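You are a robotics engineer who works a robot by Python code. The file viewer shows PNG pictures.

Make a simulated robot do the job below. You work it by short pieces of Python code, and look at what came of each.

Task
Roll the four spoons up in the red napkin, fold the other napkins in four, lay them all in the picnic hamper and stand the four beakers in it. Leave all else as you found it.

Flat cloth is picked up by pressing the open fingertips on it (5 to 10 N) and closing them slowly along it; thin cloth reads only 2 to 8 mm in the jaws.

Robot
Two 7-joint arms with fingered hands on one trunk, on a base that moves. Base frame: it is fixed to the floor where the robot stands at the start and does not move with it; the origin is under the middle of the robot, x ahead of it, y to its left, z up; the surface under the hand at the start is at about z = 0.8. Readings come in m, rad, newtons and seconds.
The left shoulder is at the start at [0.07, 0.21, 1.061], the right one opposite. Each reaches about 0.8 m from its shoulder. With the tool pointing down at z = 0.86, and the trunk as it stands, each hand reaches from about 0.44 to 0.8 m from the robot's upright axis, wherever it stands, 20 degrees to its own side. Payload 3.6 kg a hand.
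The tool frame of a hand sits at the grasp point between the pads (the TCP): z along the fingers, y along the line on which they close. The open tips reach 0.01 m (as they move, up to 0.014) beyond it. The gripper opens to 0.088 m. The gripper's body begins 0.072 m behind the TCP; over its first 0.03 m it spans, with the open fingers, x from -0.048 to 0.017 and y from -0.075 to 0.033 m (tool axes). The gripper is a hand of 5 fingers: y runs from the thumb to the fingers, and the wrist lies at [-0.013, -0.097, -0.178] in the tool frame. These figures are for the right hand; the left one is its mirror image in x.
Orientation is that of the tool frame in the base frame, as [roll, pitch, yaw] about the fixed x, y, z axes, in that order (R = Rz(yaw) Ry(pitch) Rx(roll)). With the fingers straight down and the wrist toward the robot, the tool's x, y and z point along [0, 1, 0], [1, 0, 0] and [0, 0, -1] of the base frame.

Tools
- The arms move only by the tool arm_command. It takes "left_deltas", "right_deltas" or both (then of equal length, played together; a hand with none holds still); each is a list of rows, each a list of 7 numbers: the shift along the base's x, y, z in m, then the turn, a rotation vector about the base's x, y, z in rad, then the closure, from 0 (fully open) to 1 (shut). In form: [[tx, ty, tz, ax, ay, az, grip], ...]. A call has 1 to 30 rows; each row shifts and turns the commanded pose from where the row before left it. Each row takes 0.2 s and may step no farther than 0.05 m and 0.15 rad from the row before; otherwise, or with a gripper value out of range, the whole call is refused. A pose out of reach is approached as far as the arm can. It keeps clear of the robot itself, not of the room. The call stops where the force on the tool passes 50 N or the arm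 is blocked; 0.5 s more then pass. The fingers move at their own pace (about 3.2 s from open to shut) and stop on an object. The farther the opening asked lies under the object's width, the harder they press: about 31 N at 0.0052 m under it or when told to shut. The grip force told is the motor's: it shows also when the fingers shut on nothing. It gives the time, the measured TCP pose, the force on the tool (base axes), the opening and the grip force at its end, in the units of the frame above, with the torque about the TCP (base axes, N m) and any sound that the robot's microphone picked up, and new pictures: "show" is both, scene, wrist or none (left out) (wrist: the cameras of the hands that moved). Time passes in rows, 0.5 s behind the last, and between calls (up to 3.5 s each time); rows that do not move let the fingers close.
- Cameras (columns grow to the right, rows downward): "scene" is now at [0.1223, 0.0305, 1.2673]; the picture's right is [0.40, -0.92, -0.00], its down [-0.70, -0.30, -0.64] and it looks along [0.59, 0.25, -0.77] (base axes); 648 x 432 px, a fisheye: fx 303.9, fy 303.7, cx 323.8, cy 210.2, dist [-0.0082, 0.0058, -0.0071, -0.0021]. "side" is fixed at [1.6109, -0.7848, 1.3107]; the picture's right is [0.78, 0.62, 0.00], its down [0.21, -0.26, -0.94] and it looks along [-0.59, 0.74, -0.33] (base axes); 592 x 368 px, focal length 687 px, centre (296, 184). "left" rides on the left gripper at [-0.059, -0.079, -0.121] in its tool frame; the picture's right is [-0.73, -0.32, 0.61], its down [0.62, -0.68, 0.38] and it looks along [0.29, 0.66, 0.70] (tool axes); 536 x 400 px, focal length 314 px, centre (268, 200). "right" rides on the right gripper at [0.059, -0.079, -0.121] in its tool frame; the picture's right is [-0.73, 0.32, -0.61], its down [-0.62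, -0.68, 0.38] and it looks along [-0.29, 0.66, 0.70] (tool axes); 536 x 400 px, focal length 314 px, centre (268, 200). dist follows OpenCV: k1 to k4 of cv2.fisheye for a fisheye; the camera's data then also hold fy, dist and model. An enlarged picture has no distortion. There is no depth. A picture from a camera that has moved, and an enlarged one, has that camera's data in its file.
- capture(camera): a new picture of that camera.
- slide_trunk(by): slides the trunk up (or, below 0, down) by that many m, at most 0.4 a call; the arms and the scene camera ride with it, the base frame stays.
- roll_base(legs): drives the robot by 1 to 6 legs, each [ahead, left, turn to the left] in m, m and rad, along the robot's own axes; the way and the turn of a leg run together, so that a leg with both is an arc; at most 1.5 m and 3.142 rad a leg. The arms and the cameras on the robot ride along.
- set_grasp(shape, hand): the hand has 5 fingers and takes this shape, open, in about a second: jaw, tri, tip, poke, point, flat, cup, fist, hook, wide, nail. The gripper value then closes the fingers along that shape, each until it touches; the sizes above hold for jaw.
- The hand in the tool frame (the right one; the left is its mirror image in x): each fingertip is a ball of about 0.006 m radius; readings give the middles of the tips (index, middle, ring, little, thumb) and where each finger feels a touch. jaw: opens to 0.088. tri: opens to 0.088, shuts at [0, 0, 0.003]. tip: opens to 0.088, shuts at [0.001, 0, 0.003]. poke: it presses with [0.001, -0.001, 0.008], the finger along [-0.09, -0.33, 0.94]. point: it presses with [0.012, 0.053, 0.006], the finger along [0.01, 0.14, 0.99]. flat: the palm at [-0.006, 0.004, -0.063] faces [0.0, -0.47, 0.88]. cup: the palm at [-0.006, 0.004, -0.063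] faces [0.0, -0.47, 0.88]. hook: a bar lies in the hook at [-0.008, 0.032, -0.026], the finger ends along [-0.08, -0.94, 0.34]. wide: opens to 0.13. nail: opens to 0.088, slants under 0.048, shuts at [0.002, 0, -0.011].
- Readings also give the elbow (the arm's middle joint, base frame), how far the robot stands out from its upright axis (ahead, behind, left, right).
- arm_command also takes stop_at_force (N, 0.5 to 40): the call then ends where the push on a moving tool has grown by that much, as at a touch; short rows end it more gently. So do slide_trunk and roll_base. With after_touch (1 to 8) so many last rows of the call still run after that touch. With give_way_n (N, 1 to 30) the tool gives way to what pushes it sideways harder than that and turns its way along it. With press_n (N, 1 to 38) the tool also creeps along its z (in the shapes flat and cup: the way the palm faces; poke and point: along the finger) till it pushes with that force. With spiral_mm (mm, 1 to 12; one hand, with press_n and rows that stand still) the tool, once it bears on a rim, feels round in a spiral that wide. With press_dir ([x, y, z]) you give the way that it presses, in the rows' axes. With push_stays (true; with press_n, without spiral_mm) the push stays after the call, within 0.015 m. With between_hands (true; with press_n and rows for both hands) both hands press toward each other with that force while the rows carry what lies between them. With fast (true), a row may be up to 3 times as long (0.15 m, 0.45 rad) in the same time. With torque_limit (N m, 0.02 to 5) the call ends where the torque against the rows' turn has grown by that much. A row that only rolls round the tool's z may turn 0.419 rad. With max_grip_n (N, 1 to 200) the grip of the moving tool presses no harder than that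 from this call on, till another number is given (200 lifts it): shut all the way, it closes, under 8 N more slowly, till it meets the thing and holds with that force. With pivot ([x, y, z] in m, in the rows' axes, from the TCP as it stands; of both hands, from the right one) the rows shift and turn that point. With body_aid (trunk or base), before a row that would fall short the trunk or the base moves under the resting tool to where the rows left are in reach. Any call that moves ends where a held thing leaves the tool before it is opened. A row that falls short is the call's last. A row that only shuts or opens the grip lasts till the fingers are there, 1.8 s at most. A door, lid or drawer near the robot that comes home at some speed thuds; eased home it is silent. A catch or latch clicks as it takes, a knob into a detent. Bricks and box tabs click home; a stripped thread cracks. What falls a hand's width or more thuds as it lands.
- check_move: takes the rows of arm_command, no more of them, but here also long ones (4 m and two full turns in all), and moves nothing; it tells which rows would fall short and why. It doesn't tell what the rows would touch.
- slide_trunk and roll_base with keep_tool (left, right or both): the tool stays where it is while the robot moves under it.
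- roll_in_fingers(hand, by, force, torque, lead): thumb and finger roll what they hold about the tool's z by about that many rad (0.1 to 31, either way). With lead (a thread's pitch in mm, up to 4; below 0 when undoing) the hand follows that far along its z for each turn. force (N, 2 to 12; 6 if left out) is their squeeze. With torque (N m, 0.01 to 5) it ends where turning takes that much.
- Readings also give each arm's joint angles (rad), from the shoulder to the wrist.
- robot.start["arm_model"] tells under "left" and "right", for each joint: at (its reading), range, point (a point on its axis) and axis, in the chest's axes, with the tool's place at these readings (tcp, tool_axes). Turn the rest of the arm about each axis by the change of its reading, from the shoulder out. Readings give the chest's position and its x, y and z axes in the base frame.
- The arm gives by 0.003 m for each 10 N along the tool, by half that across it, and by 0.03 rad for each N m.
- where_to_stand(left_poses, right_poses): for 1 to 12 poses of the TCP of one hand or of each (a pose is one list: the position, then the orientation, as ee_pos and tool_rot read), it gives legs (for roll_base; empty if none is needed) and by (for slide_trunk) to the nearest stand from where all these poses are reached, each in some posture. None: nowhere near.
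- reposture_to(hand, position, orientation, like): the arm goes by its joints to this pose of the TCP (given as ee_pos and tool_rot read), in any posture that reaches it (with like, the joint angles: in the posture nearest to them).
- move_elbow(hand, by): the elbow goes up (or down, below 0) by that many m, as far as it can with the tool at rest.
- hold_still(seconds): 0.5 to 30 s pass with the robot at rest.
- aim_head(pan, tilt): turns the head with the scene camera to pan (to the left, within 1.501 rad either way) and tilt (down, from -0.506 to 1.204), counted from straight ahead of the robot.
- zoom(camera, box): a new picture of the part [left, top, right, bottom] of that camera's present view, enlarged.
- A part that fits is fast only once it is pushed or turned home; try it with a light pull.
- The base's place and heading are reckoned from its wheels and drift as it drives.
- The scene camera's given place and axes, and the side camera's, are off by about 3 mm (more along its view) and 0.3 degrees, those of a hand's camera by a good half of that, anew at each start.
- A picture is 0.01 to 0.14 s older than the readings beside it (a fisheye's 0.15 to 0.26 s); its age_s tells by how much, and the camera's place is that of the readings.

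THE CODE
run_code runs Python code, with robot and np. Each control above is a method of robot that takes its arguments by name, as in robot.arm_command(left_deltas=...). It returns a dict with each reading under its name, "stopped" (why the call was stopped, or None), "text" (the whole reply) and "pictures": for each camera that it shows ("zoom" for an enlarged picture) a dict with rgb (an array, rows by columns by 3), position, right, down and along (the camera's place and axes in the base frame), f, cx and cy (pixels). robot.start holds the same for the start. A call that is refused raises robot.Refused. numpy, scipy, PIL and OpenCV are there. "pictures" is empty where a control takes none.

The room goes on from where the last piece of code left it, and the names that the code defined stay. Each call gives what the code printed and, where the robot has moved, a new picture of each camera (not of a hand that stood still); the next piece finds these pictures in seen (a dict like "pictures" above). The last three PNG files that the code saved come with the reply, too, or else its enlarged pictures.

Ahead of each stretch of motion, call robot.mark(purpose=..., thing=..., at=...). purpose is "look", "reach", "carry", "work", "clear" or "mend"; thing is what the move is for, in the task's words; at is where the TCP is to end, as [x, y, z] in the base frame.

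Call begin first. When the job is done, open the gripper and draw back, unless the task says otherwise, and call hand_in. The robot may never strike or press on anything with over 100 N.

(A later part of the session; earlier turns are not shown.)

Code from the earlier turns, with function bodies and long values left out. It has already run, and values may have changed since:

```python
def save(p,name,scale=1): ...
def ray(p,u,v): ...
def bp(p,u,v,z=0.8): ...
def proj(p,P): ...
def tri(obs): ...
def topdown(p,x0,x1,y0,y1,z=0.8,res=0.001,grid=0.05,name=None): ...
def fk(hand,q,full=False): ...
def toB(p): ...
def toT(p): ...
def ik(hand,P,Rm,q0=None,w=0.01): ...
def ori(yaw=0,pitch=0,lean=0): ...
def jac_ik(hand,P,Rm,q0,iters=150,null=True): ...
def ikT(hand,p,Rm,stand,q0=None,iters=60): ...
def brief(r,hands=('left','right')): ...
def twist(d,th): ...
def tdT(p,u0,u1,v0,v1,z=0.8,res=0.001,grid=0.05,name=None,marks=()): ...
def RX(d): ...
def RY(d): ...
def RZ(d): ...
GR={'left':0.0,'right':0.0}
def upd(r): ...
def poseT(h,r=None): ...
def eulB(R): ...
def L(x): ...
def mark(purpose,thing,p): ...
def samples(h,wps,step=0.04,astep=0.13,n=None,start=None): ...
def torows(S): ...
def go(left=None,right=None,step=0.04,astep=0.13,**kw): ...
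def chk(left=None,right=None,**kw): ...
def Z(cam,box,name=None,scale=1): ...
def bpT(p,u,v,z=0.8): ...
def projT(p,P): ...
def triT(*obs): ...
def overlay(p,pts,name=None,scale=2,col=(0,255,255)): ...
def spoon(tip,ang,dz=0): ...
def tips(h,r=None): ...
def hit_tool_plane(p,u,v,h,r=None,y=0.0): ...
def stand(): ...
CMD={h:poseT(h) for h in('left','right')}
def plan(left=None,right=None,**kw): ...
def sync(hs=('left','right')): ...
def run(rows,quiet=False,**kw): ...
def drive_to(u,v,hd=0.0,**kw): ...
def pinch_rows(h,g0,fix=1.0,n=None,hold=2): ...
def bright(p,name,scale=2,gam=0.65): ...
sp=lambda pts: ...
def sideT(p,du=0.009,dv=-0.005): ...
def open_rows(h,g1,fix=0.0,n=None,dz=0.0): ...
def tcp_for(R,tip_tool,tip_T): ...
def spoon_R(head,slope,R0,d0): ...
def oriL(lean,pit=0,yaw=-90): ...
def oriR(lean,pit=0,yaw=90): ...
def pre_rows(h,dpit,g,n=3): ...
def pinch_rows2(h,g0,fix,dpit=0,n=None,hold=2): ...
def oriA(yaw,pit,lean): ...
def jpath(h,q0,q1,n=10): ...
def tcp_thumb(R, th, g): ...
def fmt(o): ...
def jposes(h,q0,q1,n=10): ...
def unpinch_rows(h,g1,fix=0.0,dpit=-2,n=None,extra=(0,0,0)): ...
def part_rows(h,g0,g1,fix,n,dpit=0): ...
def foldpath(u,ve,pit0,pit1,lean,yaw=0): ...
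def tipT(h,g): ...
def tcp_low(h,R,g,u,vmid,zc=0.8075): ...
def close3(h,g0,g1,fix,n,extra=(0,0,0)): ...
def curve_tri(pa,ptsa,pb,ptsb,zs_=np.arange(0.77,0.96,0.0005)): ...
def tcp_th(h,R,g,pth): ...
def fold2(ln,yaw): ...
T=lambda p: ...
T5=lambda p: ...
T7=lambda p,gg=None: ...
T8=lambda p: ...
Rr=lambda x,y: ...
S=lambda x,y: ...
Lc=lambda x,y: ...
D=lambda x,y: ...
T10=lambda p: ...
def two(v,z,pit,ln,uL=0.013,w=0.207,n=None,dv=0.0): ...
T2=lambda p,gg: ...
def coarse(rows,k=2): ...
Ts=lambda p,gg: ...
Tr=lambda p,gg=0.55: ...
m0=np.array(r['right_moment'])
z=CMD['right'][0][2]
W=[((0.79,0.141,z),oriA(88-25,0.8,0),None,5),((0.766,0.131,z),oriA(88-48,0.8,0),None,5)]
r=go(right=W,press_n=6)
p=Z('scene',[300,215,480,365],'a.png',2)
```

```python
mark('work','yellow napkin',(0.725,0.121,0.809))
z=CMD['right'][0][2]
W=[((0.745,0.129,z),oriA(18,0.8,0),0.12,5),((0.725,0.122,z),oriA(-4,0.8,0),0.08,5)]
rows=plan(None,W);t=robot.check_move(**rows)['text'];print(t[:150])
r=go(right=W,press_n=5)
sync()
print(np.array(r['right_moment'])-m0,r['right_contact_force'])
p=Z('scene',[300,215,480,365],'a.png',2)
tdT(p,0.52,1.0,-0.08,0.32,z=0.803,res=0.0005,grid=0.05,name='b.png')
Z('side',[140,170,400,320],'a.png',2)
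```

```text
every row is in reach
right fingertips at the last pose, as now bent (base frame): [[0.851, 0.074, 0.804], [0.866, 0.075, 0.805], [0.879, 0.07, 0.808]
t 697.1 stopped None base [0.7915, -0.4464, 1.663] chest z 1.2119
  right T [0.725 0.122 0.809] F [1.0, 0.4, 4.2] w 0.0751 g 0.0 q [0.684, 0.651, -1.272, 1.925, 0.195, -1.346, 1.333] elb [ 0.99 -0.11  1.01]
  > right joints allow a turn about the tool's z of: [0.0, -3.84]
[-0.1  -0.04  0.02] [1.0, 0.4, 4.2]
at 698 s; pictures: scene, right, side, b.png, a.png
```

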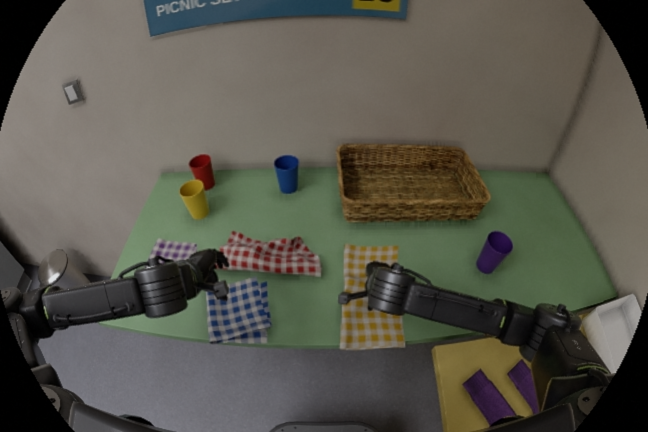

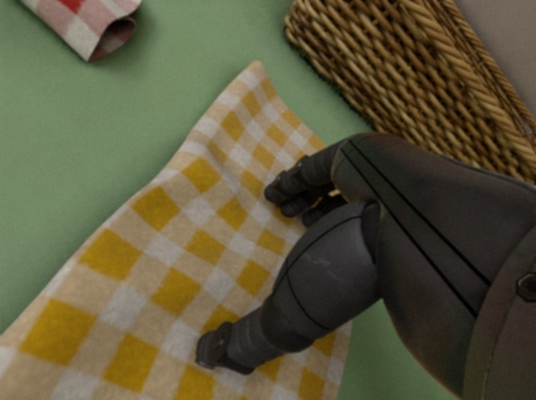

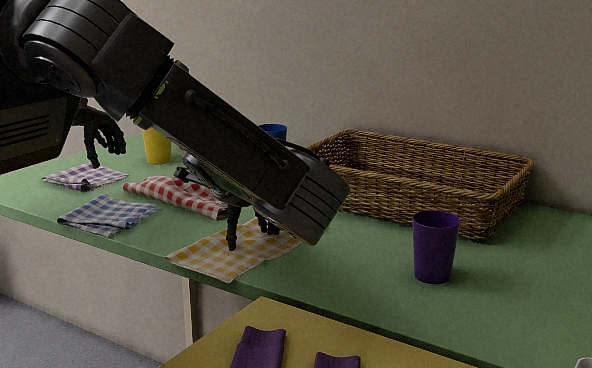

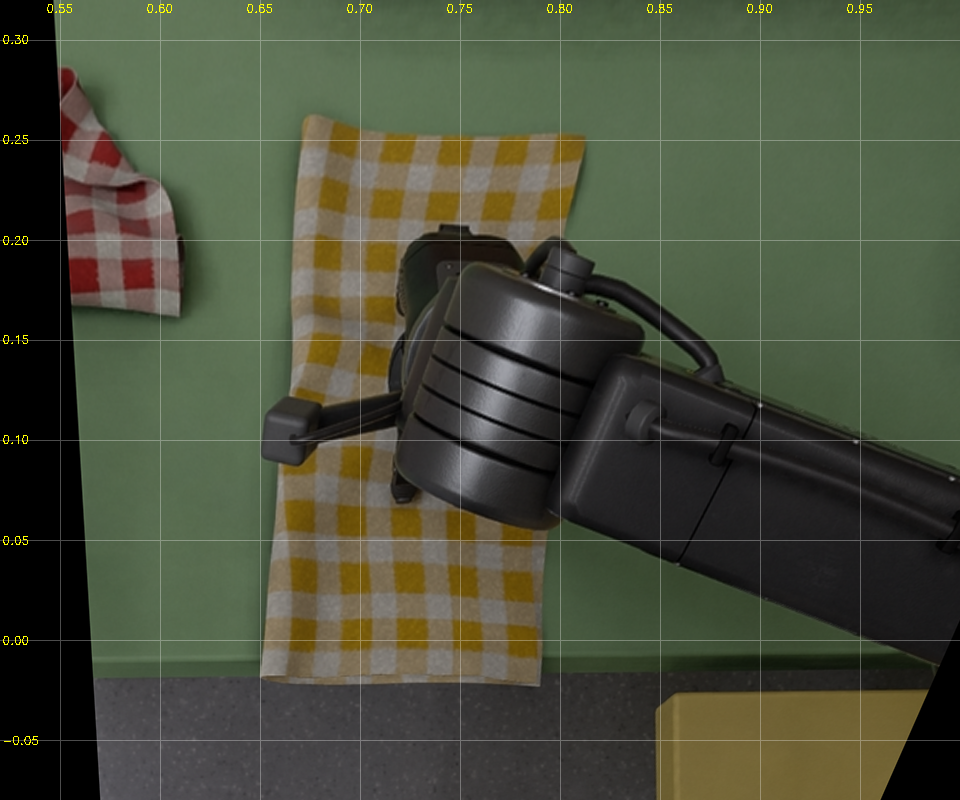

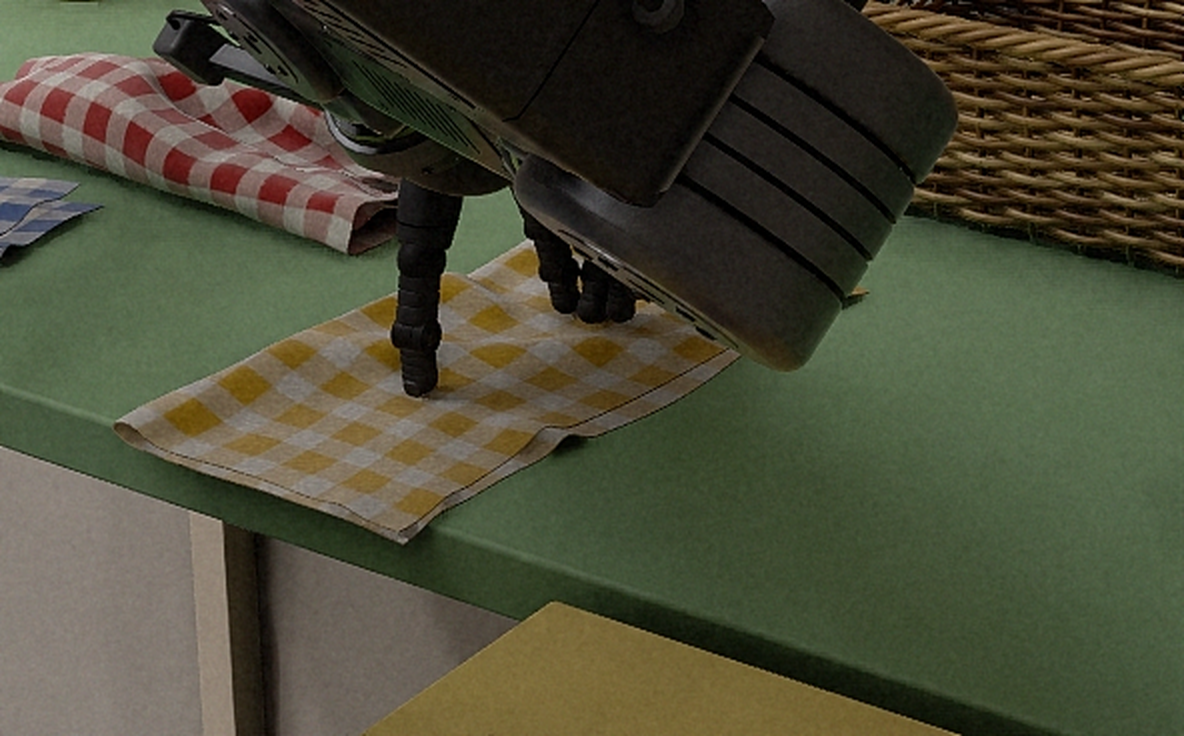

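```python
mark('work','yellow napkin',(0.725,0.114,0.809))
z=CMD['right'][0][2]
r=go(right=[((0.725,0.1135,z),oriA(-3,0.8,0),0.08,2)],press_n=5)
sync()
p=Z('scene',[300,215,480,365],'a.png',2)
tdT(p,0.6,0.9,-0.08,0.1,z=0.802,res=0.0003,grid=0.02,name='b.png')
Rs=oriA(0,42,18)
us=0.737
P1=tcp_th('right',Rs,0.35,np.array([us,-0.055,0.82]))
P2=tcp_th('right',Rs,0.35,np.array([us,-0.047,0.777]))
P3=tcp_th('right',Rs,0.35,np.array([us,-0.018,0.777]))
print(P1,P2,P3)
W=[((0.725,0.10,0.835),oriA(-2,6,4),0.1,2),((0.73,0.02,0.855),oriA(0,26,12),0.25,4),(P1,Rs,0.35,4),(P2,Rs,0.35,3),(P3,Rs,0.35,3)]
rows=plan(None,W);t=robot.check_move(**rows)['text'];print(t[:400])
```

```text
t 699.5 stopped None base [0.7915, -0.4464, 1.663] chest z 1.2119
  right T [0.725 0.115 0.809] F [0.0, 1.8, 5.4] w 0.0724 g 0.0 q [0.672, 0.667, -1.276, 1.951, 0.187, -1.342, 1.335] elb [ 0.99 -0.11  1.01]
  > right joints allow a turn about the tool's z of: [0.0, -3.84]
[ 0.738 -0.03   0.845] [ 0.738 -0.022  0.802] [0.738 0.007 0.802]
every row is in reach
right fingertips at the last pose, as now bent (base frame): [[0.871, -0.043, 0.829], [0.884, -0.039, 0.826], [0.899, -0.036, 0.825], [0.916, -0.043, 0.831], [0.882, -0.108, 0.77]]
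at 700 s; pictures: scene, right, side, a.png, b.png
```

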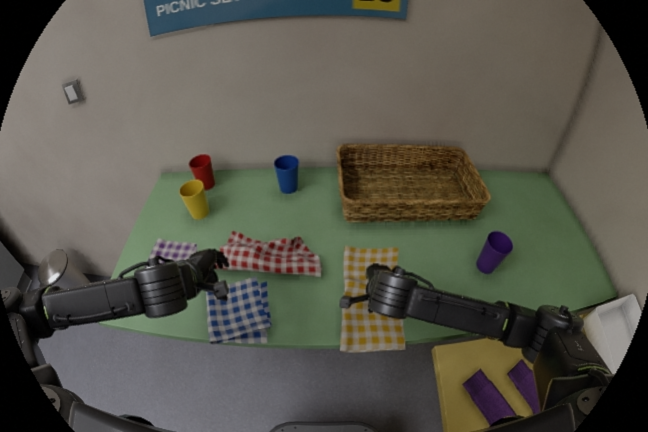

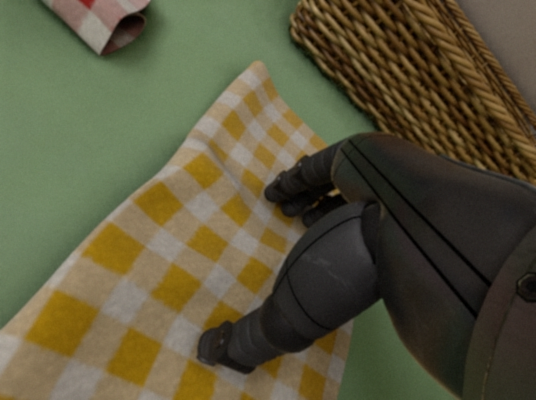

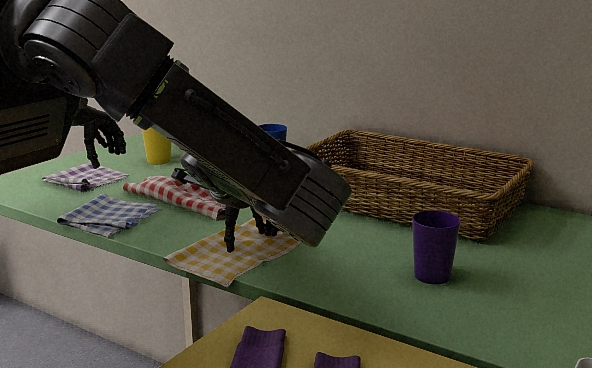

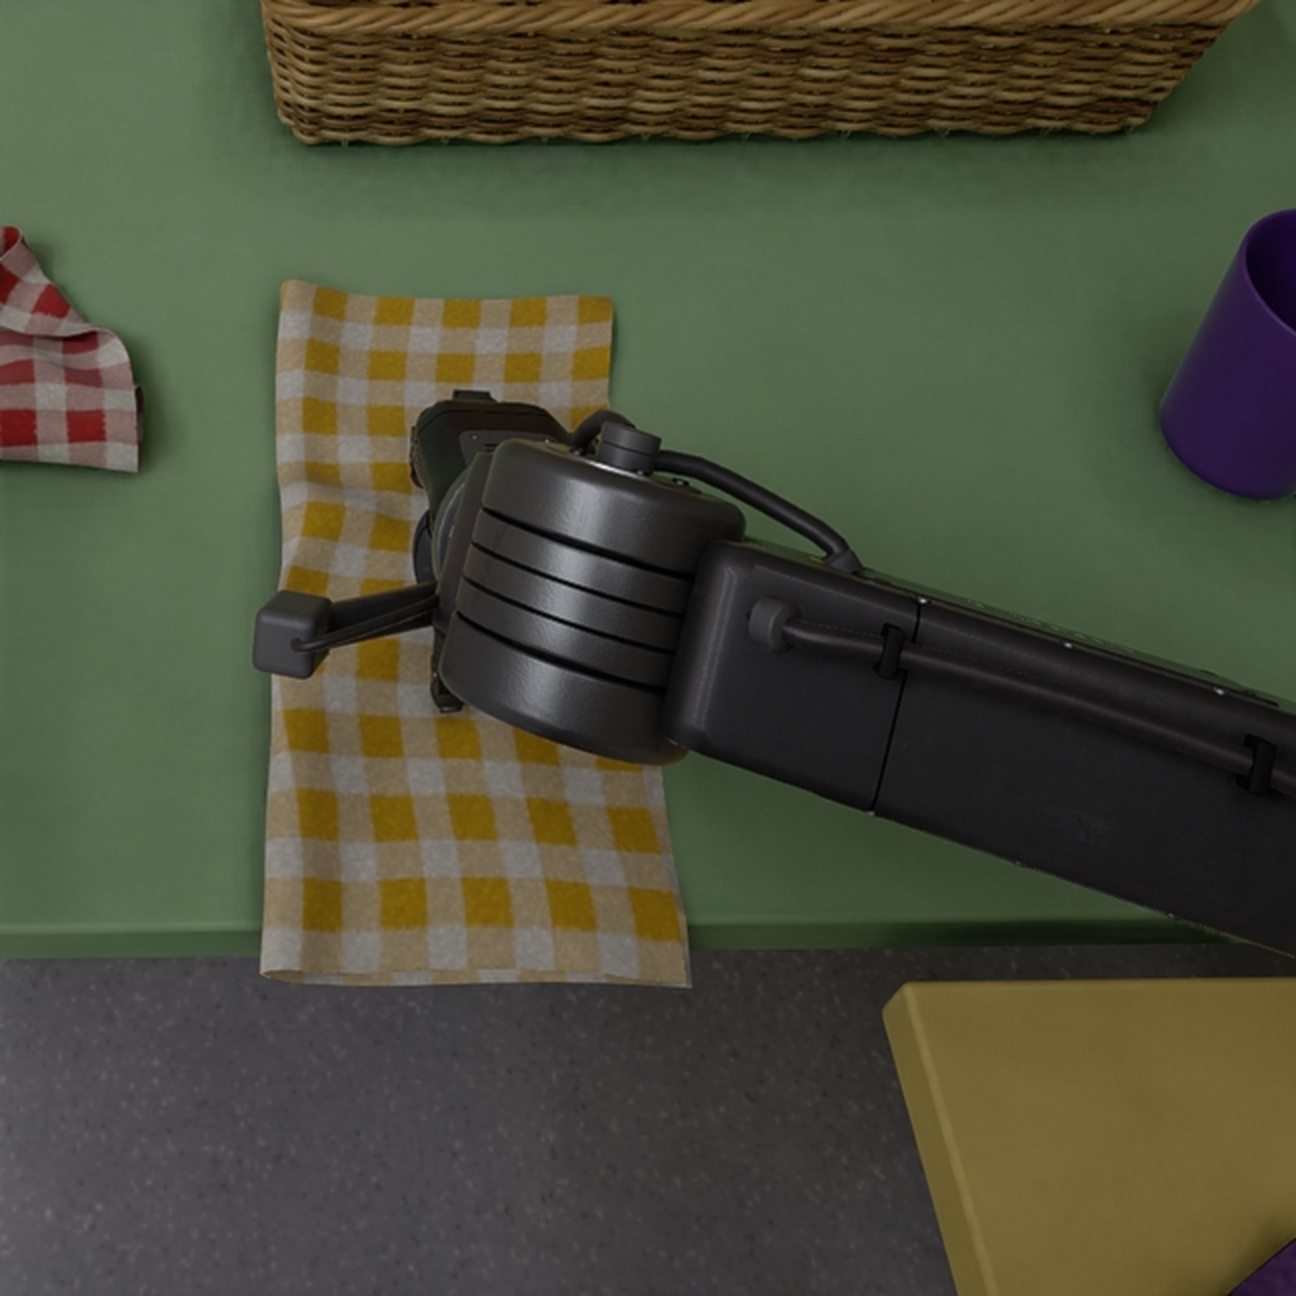

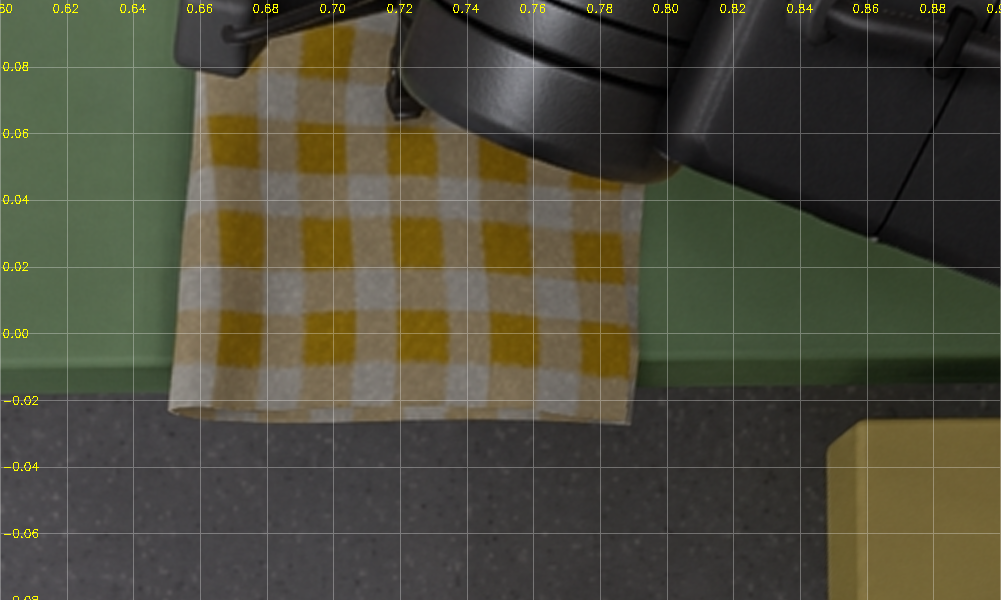

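```python
z=CMD['right'][0][2]
r=go(right=[((0.725,0.1095,z),None,0.08,1)],press_n=5)
sync()
mark('reach','yellow napkin',tuple(P3))
P1=tcp_th('right',Rs,0.35,np.array([us,-0.058,0.82]))
P2=tcp_th('right',Rs,0.35,np.array([us,-0.05,0.777]))
P3=tcp_th('right',Rs,0.35,np.array([us,-0.0175,0.777]))
W=[((0.725,0.108,0.835),oriA(-2,4,4),0.1,2),((0.73,0.02,0.86),oriA(0,26,12),0.25,4),(P1,Rs,0.35,4),(P2,Rs,0.35,3),(P3,Rs,0.35,3)]
r=go(right=W)
print(tips('right'))
Z('side',[140,200,300,320],'a.png',2)
bright(robot.capture('right')['pictures']['right'],'b.png',2,0.7)
```

```text
t 703.2 stopped None base [0.7915, -0.4464, 1.663] chest z 1.2119
  right T [0.725 0.109 0.809] F [-0.1, 1.6, 4.5] w 0.0726 g 0.1 q [0.663, 0.674, -1.278, 1.97, 0.176, -1.351, 1.342] elb [ 1.   -0.12  1.01]
  > right joints allow a turn about the tool's z of: [0.0, -4.014]
t 706.9 stopped None base [0.7915, -0.4464, 1.663] chest z 1.2127
  right T [0.738 0.006 0.8  ] F [-1.1, -1.0, -1.3] w 0.0583 g 0.2 q [0.162, 0.902, -1.419, 2.009, -1.309, -1.07, 2.201] elb [ 1.05 -0.24  1.  ]
  > right joints allow a turn about the tool's z of: [1.92, -4.189]
[[ 0.732  0.033  0.822]
 [ 0.746  0.036  0.819]
 [ 0.761  0.037  0.819]
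 [ 0.775  0.033  0.823]
 [ 0.738 -0.018  0.774]]
Traceback (most recent call last):
  File "code287", line 12, in <module>
    bright(robot.capture('right')['pictures']['right'],'b.png',2,0.7)
           ~~~~~~~~~~~~~^^^^^^^^^
TypeError: Robot.__getattr__.<locals>.call() takes 0 positional arguments but 1 was given
at 707 s; pictures: scene, right, side, a.png
```

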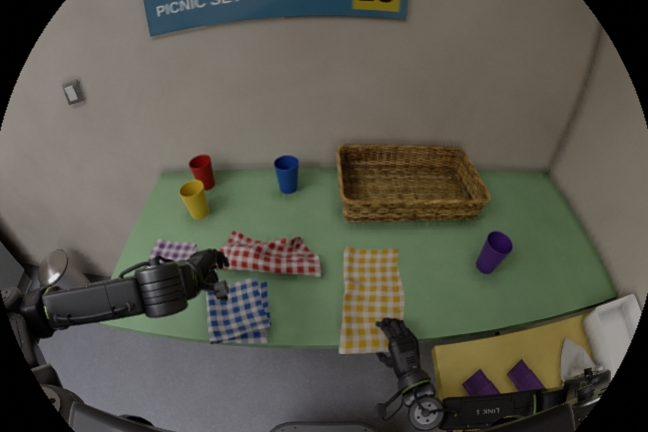

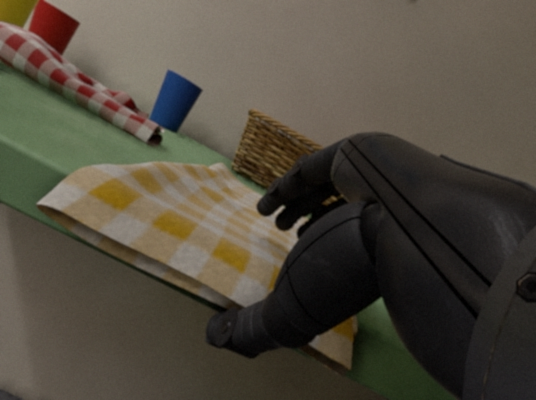

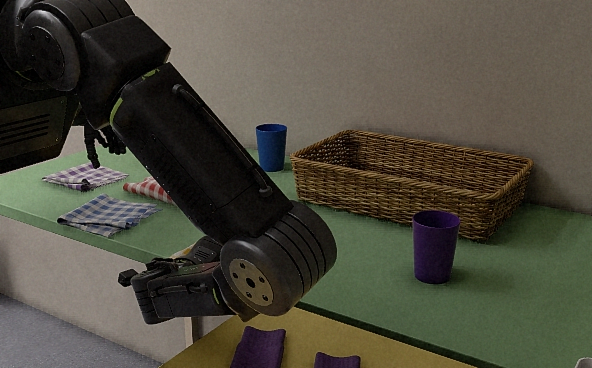

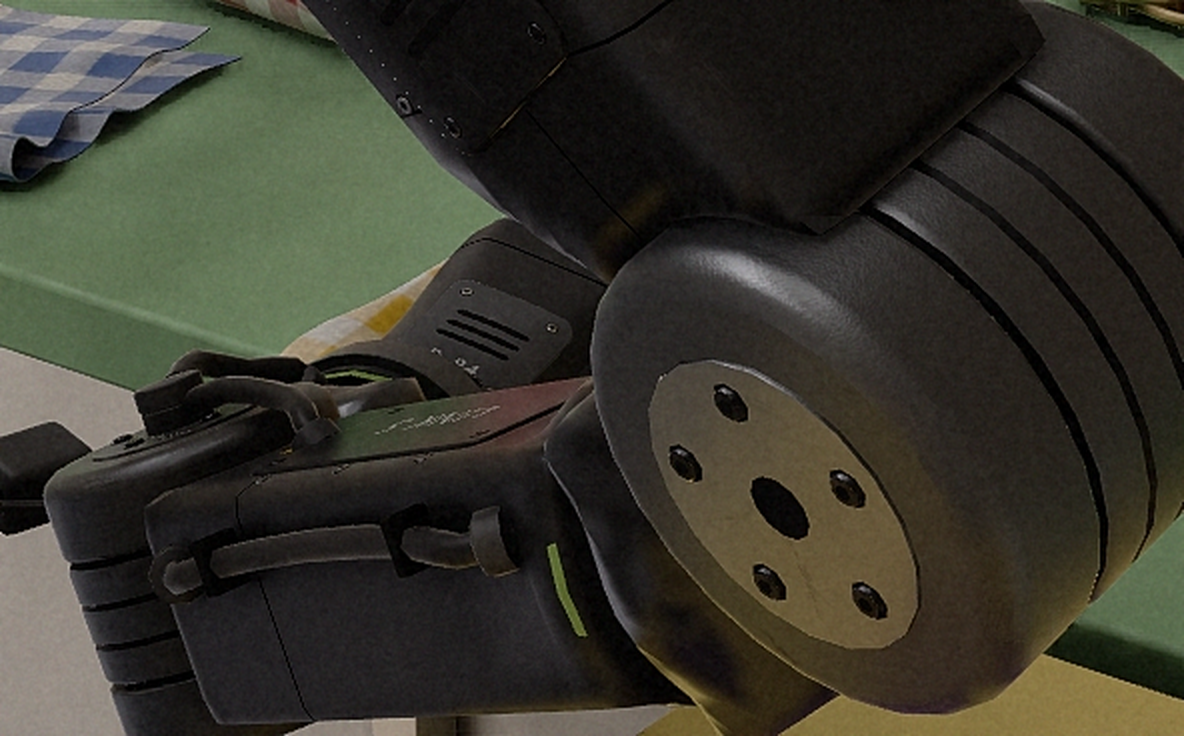

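```python
mark('work','yellow napkin',(0.738,-0.005,0.81))
P4=tcp_th('right',Rs,0.5,np.array([us,-0.0175,0.805]))
r=go(right=[(P4,Rs,0.5,4)])
print(tips('right'))
def cap(c): return robot.capture(camera=c)['pictures'][c]
bright(cap('right'),'a.png',2,0.7)
rows=close3('right',0.5,1,-1,8,(0,0.004,0.003))
print(type(rows), rows if not isinstance(rows,dict) else list(rows.keys()))
```

```text
t 708.3 stopped None base [0.7915, -0.4464, 1.663] chest z 1.2127
  right T [0.738 0.001 0.823] F [-1.0, -1.0, -1.4] w 0.0451 g 0.0 q [0.178, 0.944, -1.433, 2.105, -1.267, -1.094, 2.14] elb [ 1.06 -0.24  1.01]
  > right joints allow a turn about the tool's z of: [1.745, -4.189]
[[ 0.733  0.023  0.841]
 [ 0.745  0.026  0.838]
 [ 0.76   0.027  0.837]
 [ 0.776  0.025  0.842]
 [ 0.737 -0.018  0.801]]
<class 'list'> [[0.0001396818601797188, -0.0015139950928346891, -0.0014441988360381452, 0.0, 0.0, 0.0, 0.5625], [0.0001396818601797188, -0.0015139950928346891, -0.0014441988360381452, 0.0, 0.0, 0.0, 0.625], [0.0001396818601797188, -0.0015139950928346891, -0.0014441988360381452, 0.0, 0.0, 0.0, 0.6875], [0.0001396818601797188, -0.0015139950928346891, -0.0014441988360381452, 0.0, 0.0, 0.0, 0.75], [0.0001396818601797188, -0.0015139950928346891, -0.0014441988360381452, 0.0, 0.0, 0.0, 0.8125], [0.0001396818601797188, -0.0015139950928346891, -0.0014441988360381452, 0.0, 0.0, 0.0, 0.875], [0.0001396818601797188, -0.0015139950928346891, -0.0014441988360381452, 0.0, 0.0, 0.0, 0.9375], [0.0001396818601797188, -0.0015139950928346891, -0.0014441988360381452, 0.0, 0.0, 0.0, 1.0]]
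at 708 s; pictures: scene, right, side, a.png
```

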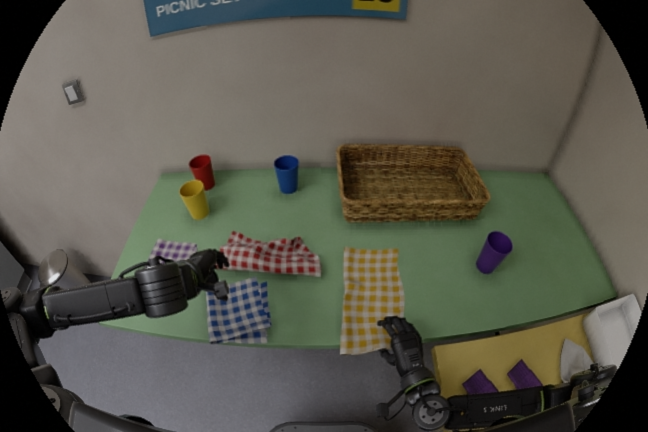

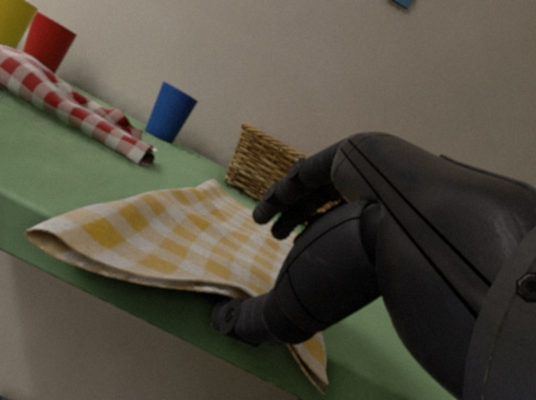

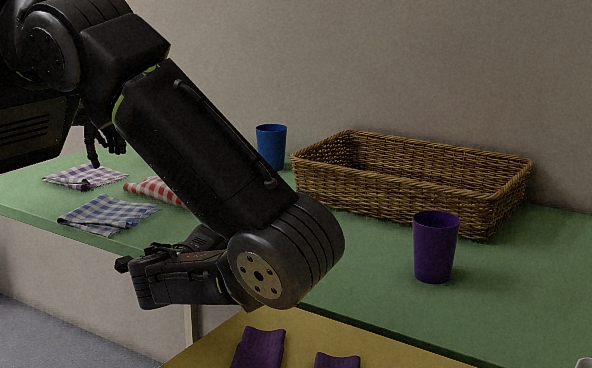

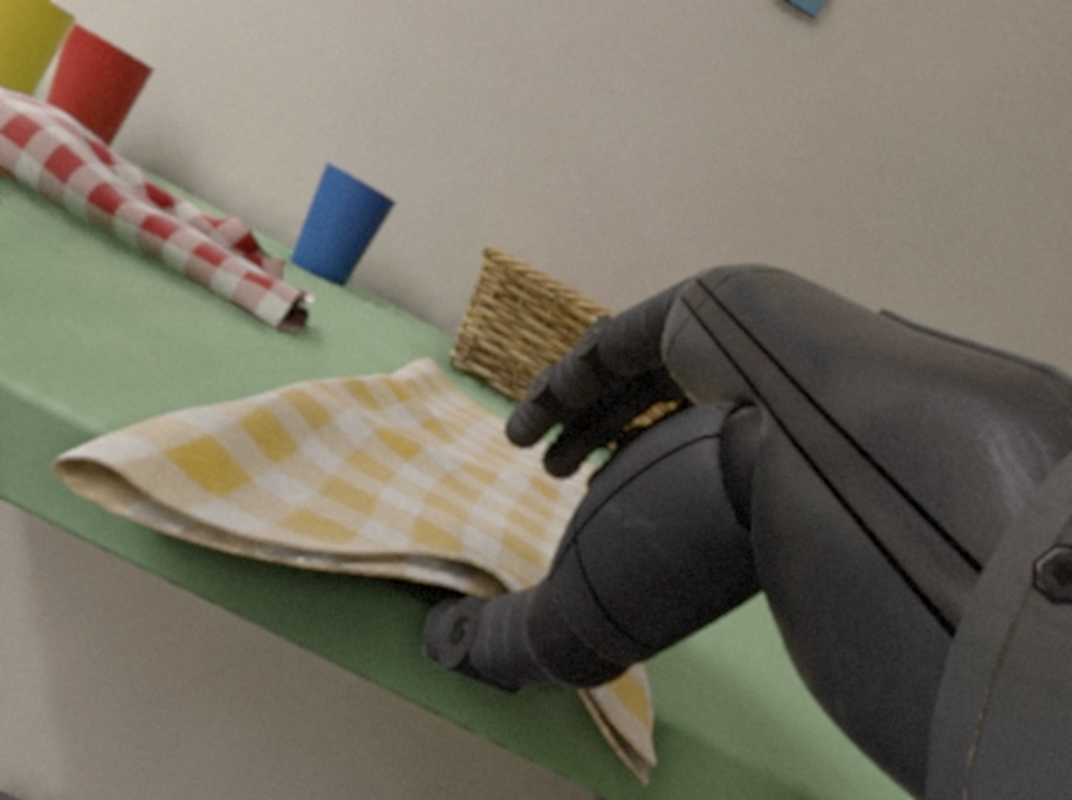

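```python
rows=close3('right',0.5,1,-1,8,(0,0.004,0.006))
r=run({'right_deltas':rows},max_grip_n=9)
sync(); GR['right']=1.0
print(tips('right'))
r=go(right=[((0.738,0.012,0.848),oriA(0,30,16),1,4)])
bright(cap('right'),'a.png',2,0.7)
Z('scene',[300,215,480,385],'b.png',2)
```

```text
t 710.9 stopped None base [0.7915, -0.4464, 1.663] chest z 1.2127
  right T [ 0.738 -0.011  0.814] F [-1.1, -0.7, -1.1] w 0.0 g 5.1 q [0.148, 0.937, -1.445, 2.084, -1.312, -1.112, 2.166] elb [ 1.06 -0.25  1.01]
  > right joints allow a turn about the tool's z of: [1.92, -4.189]
[[ 0.732 -0.008  0.815]
 [ 0.746 -0.005  0.811]
 [ 0.761 -0.006  0.809]
 [ 0.776 -0.008  0.814]
 [ 0.738 -0.014  0.806]]
t 712.5 stopped None base [0.7915, -0.4464, 1.663] chest z 1.2127
  right T [0.737 0.013 0.848] F [-0.5, -0.8, -1.9] w 0.0 g 9.0 q [0.258, 1.002, -1.365, 2.302, -0.817, -1.066, 1.869] elb [ 1.07 -0.23  1.03]
  > right joints allow a turn about the tool's z of: [1.222, -4.712]
at 712 s; pictures: scene, right, side, a.png, b.png
```

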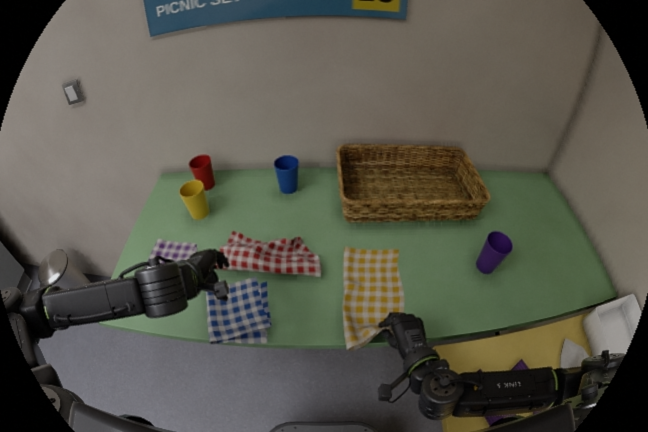

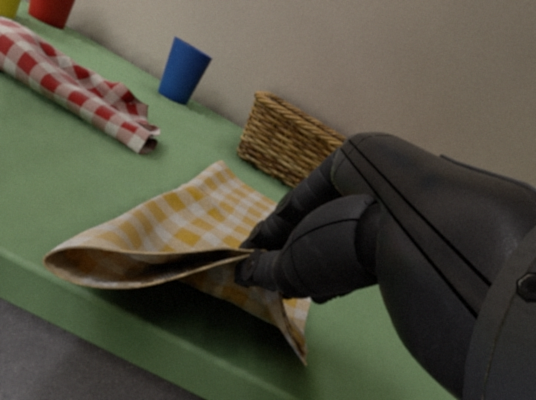

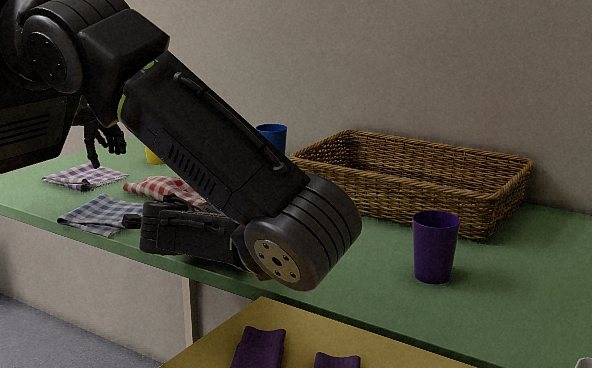

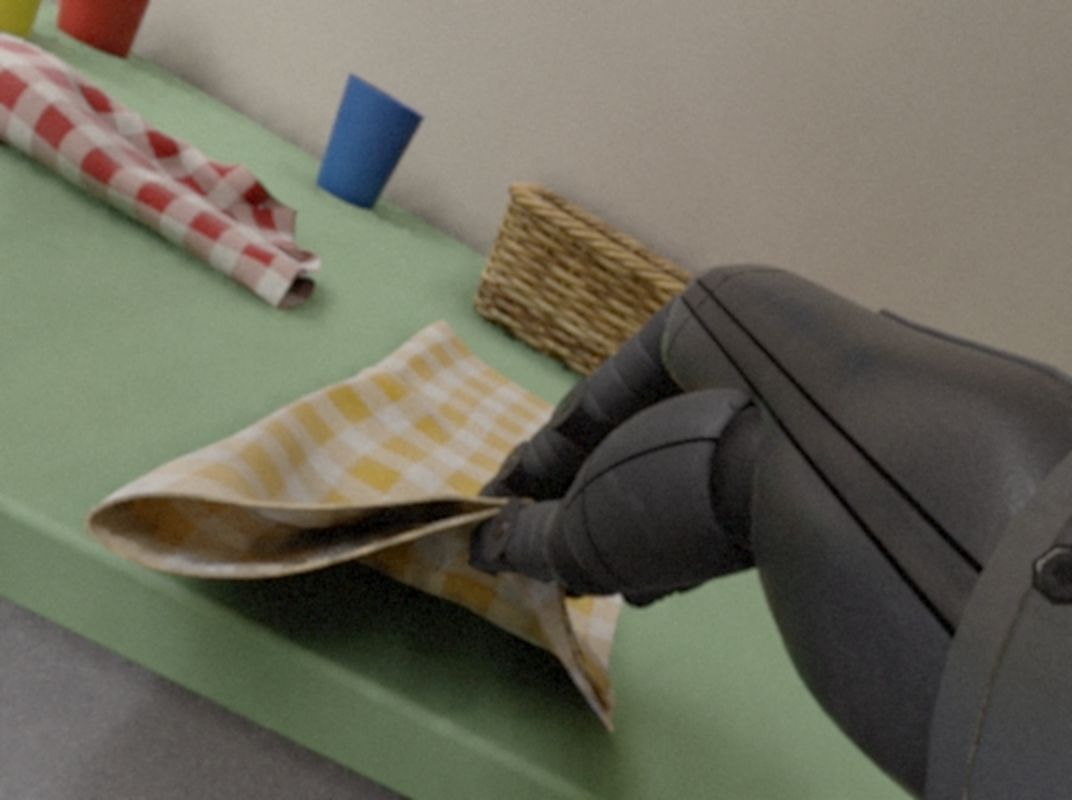

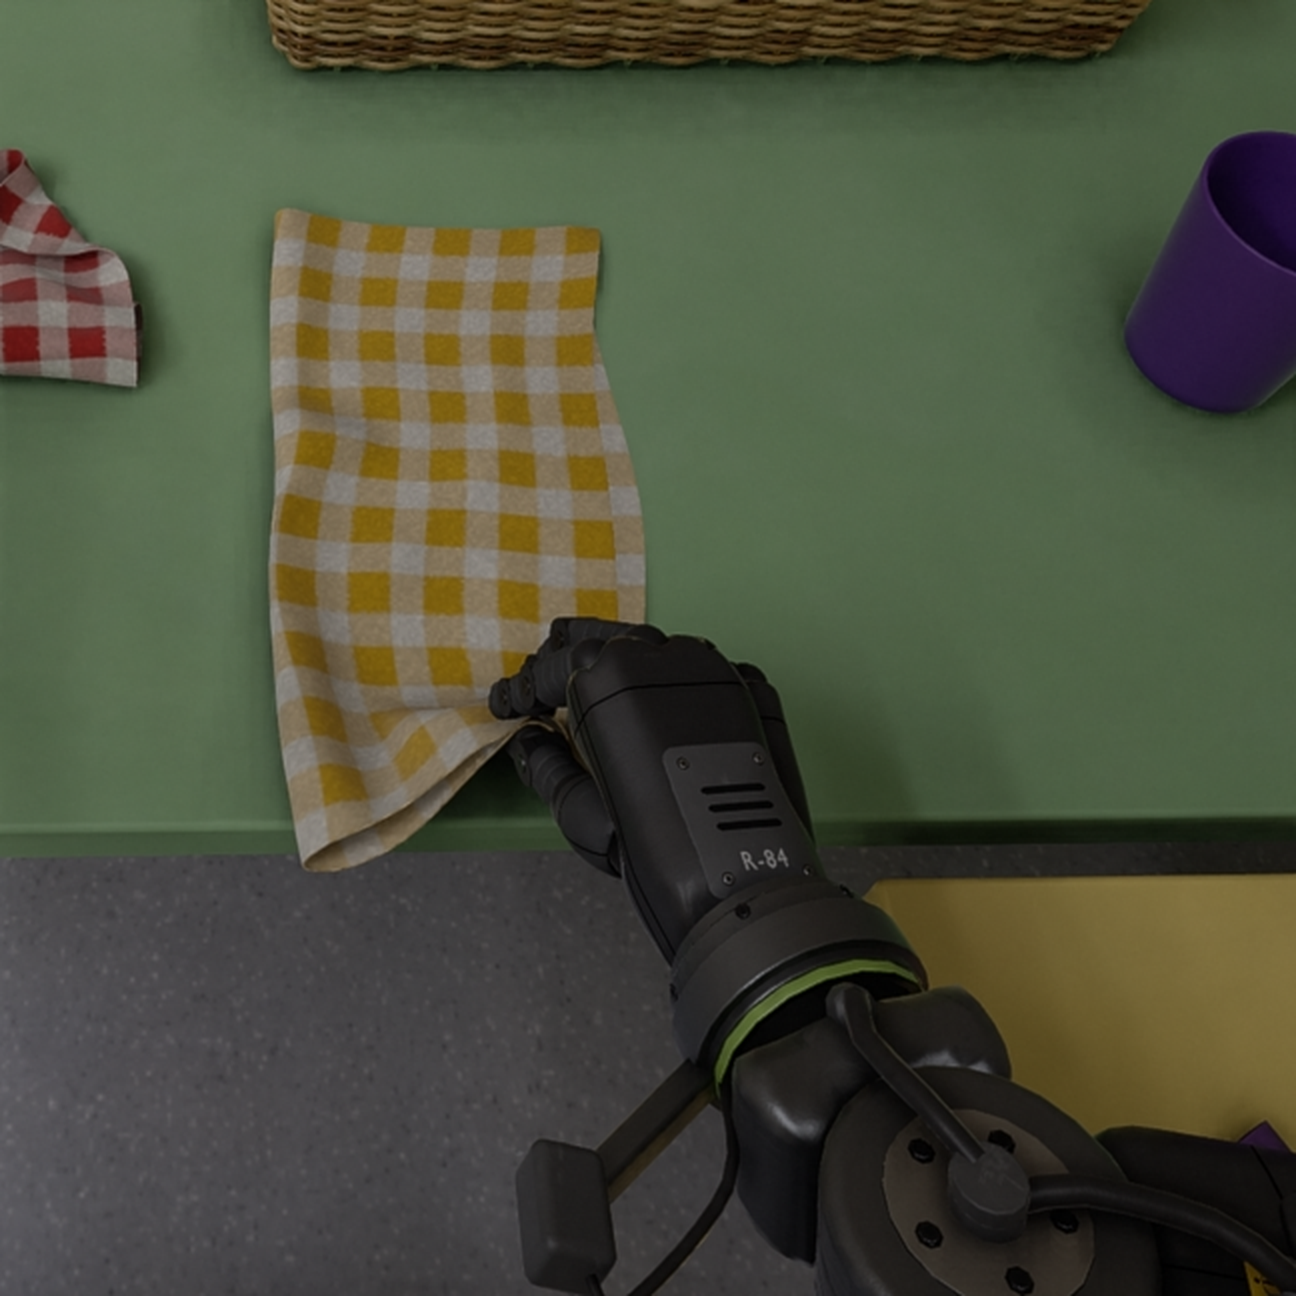

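```python
mark('work','yellow napkin',(0.76,0.222,0.83))
W=[((0.742,0.055,0.893),oriA(0,5,14),1,4),((0.748,0.11,0.912),oriA(-2,-16,12),1,4),((0.753,0.155,0.895),oriA(-3,-27,10),1,3)]
rows=plan(None,W+[((0.76,0.222,0.83),oriA(-3,-32,8),1,4)]);t=robot.check_move(**rows)['text'];print(t[:100])
r=go(right=W)
bright(cap('right'),'a.png',2,0.7)
Z('side',[140,170,400,320],'b.png',2)
```

```text
every row is in reach
right fingertips at the last pose, as now bent (base frame): [[0.878, 0.141, 0
t 715.4 stopped None base [0.7915, -0.4464, 1.663] chest z 1.2113
  right T [0.752 0.155 0.895] F [1.1, 0.7, -1.7] w 0.0 g 9.5 q [1.236, 0.744, -1.48, 1.684, 1.232, -1.241, 1.103] elb [ 1.01 -0.05  1.13]
  > right joints allow a turn about the tool's z of: [1.222, -1.571]
at 716 s; pictures: scene, right, side, a.png, b.png
```

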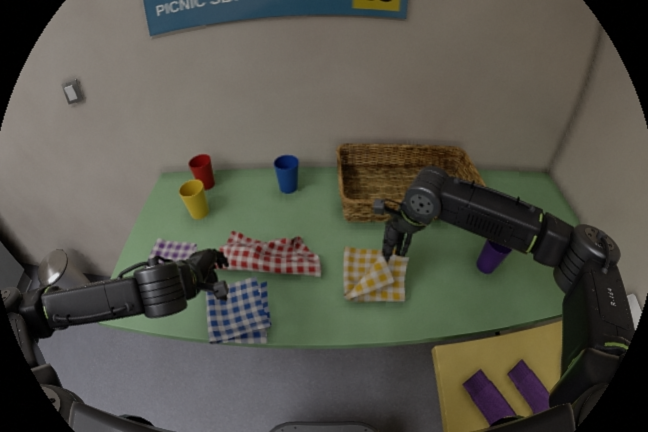

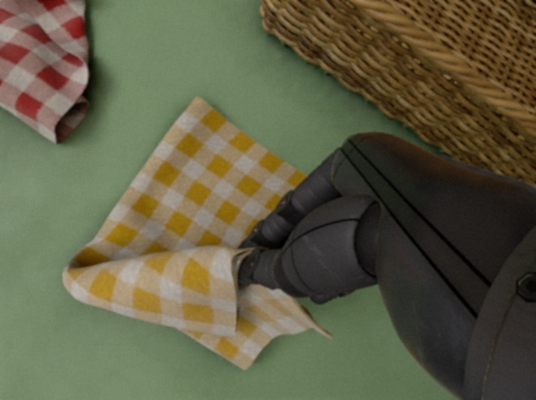

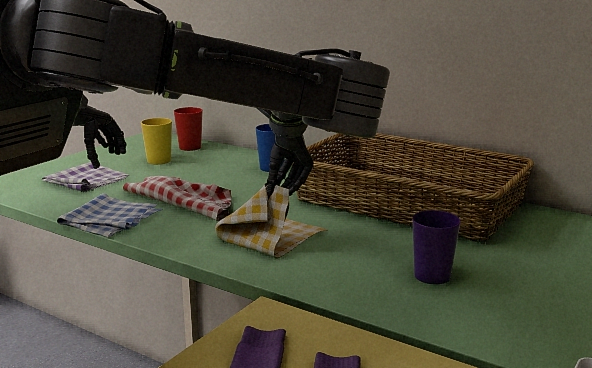

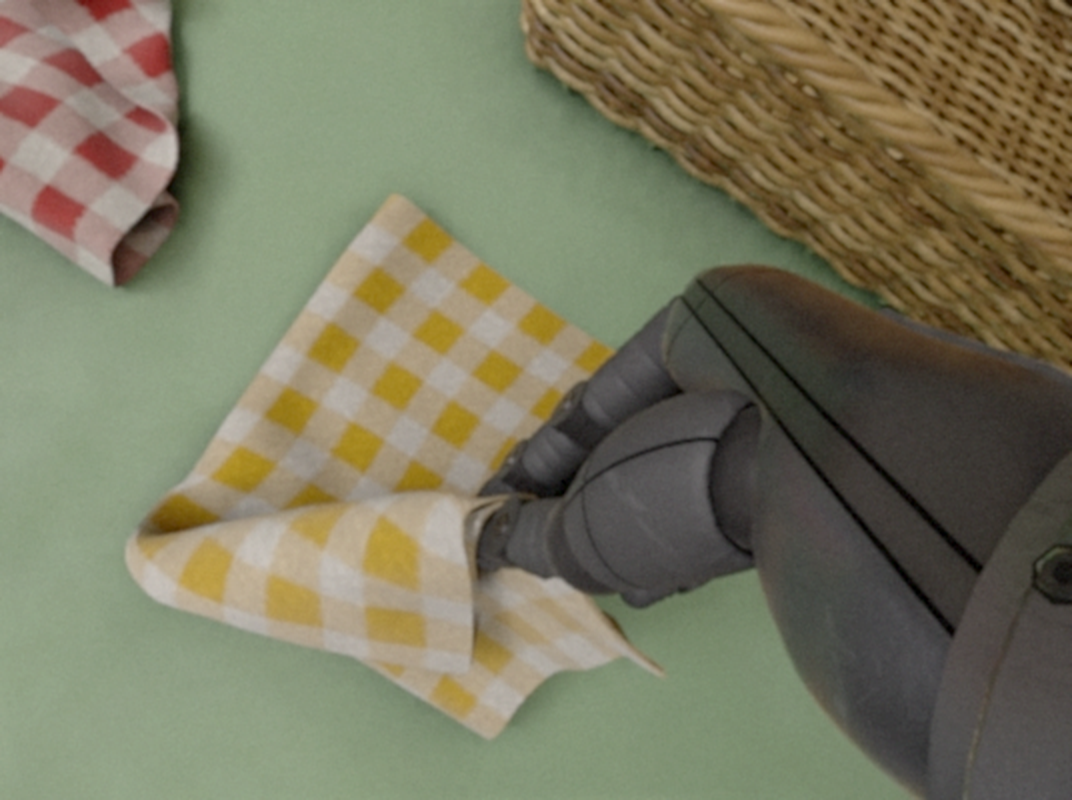

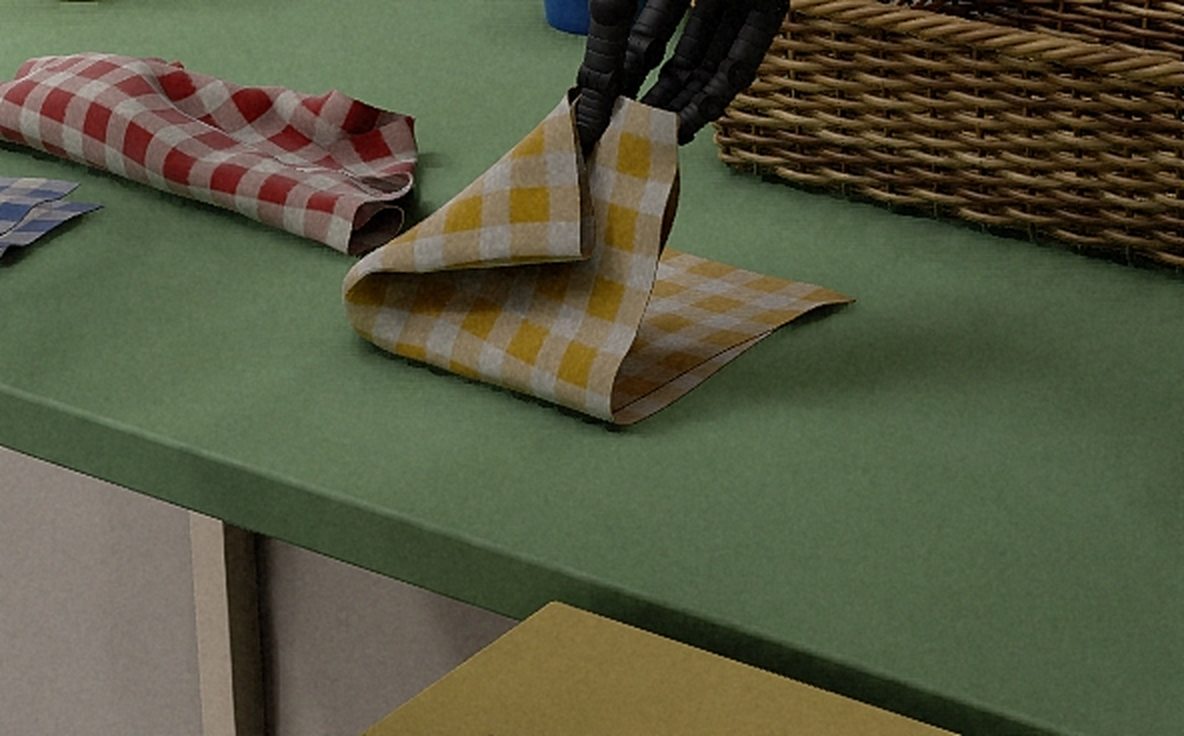

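```python
ps=Z('scene',[330,220,430,320],'a.png',2)
pr=cap('right')
pd=Z('side',[200,170,320,270],'b.png',2)
print(ps['rgb'].shape,pd['rgb'].shape)
```

```text
(648, 648, 3) (368, 592, 3)
at 716 s; pictures: a.png, b.png
```

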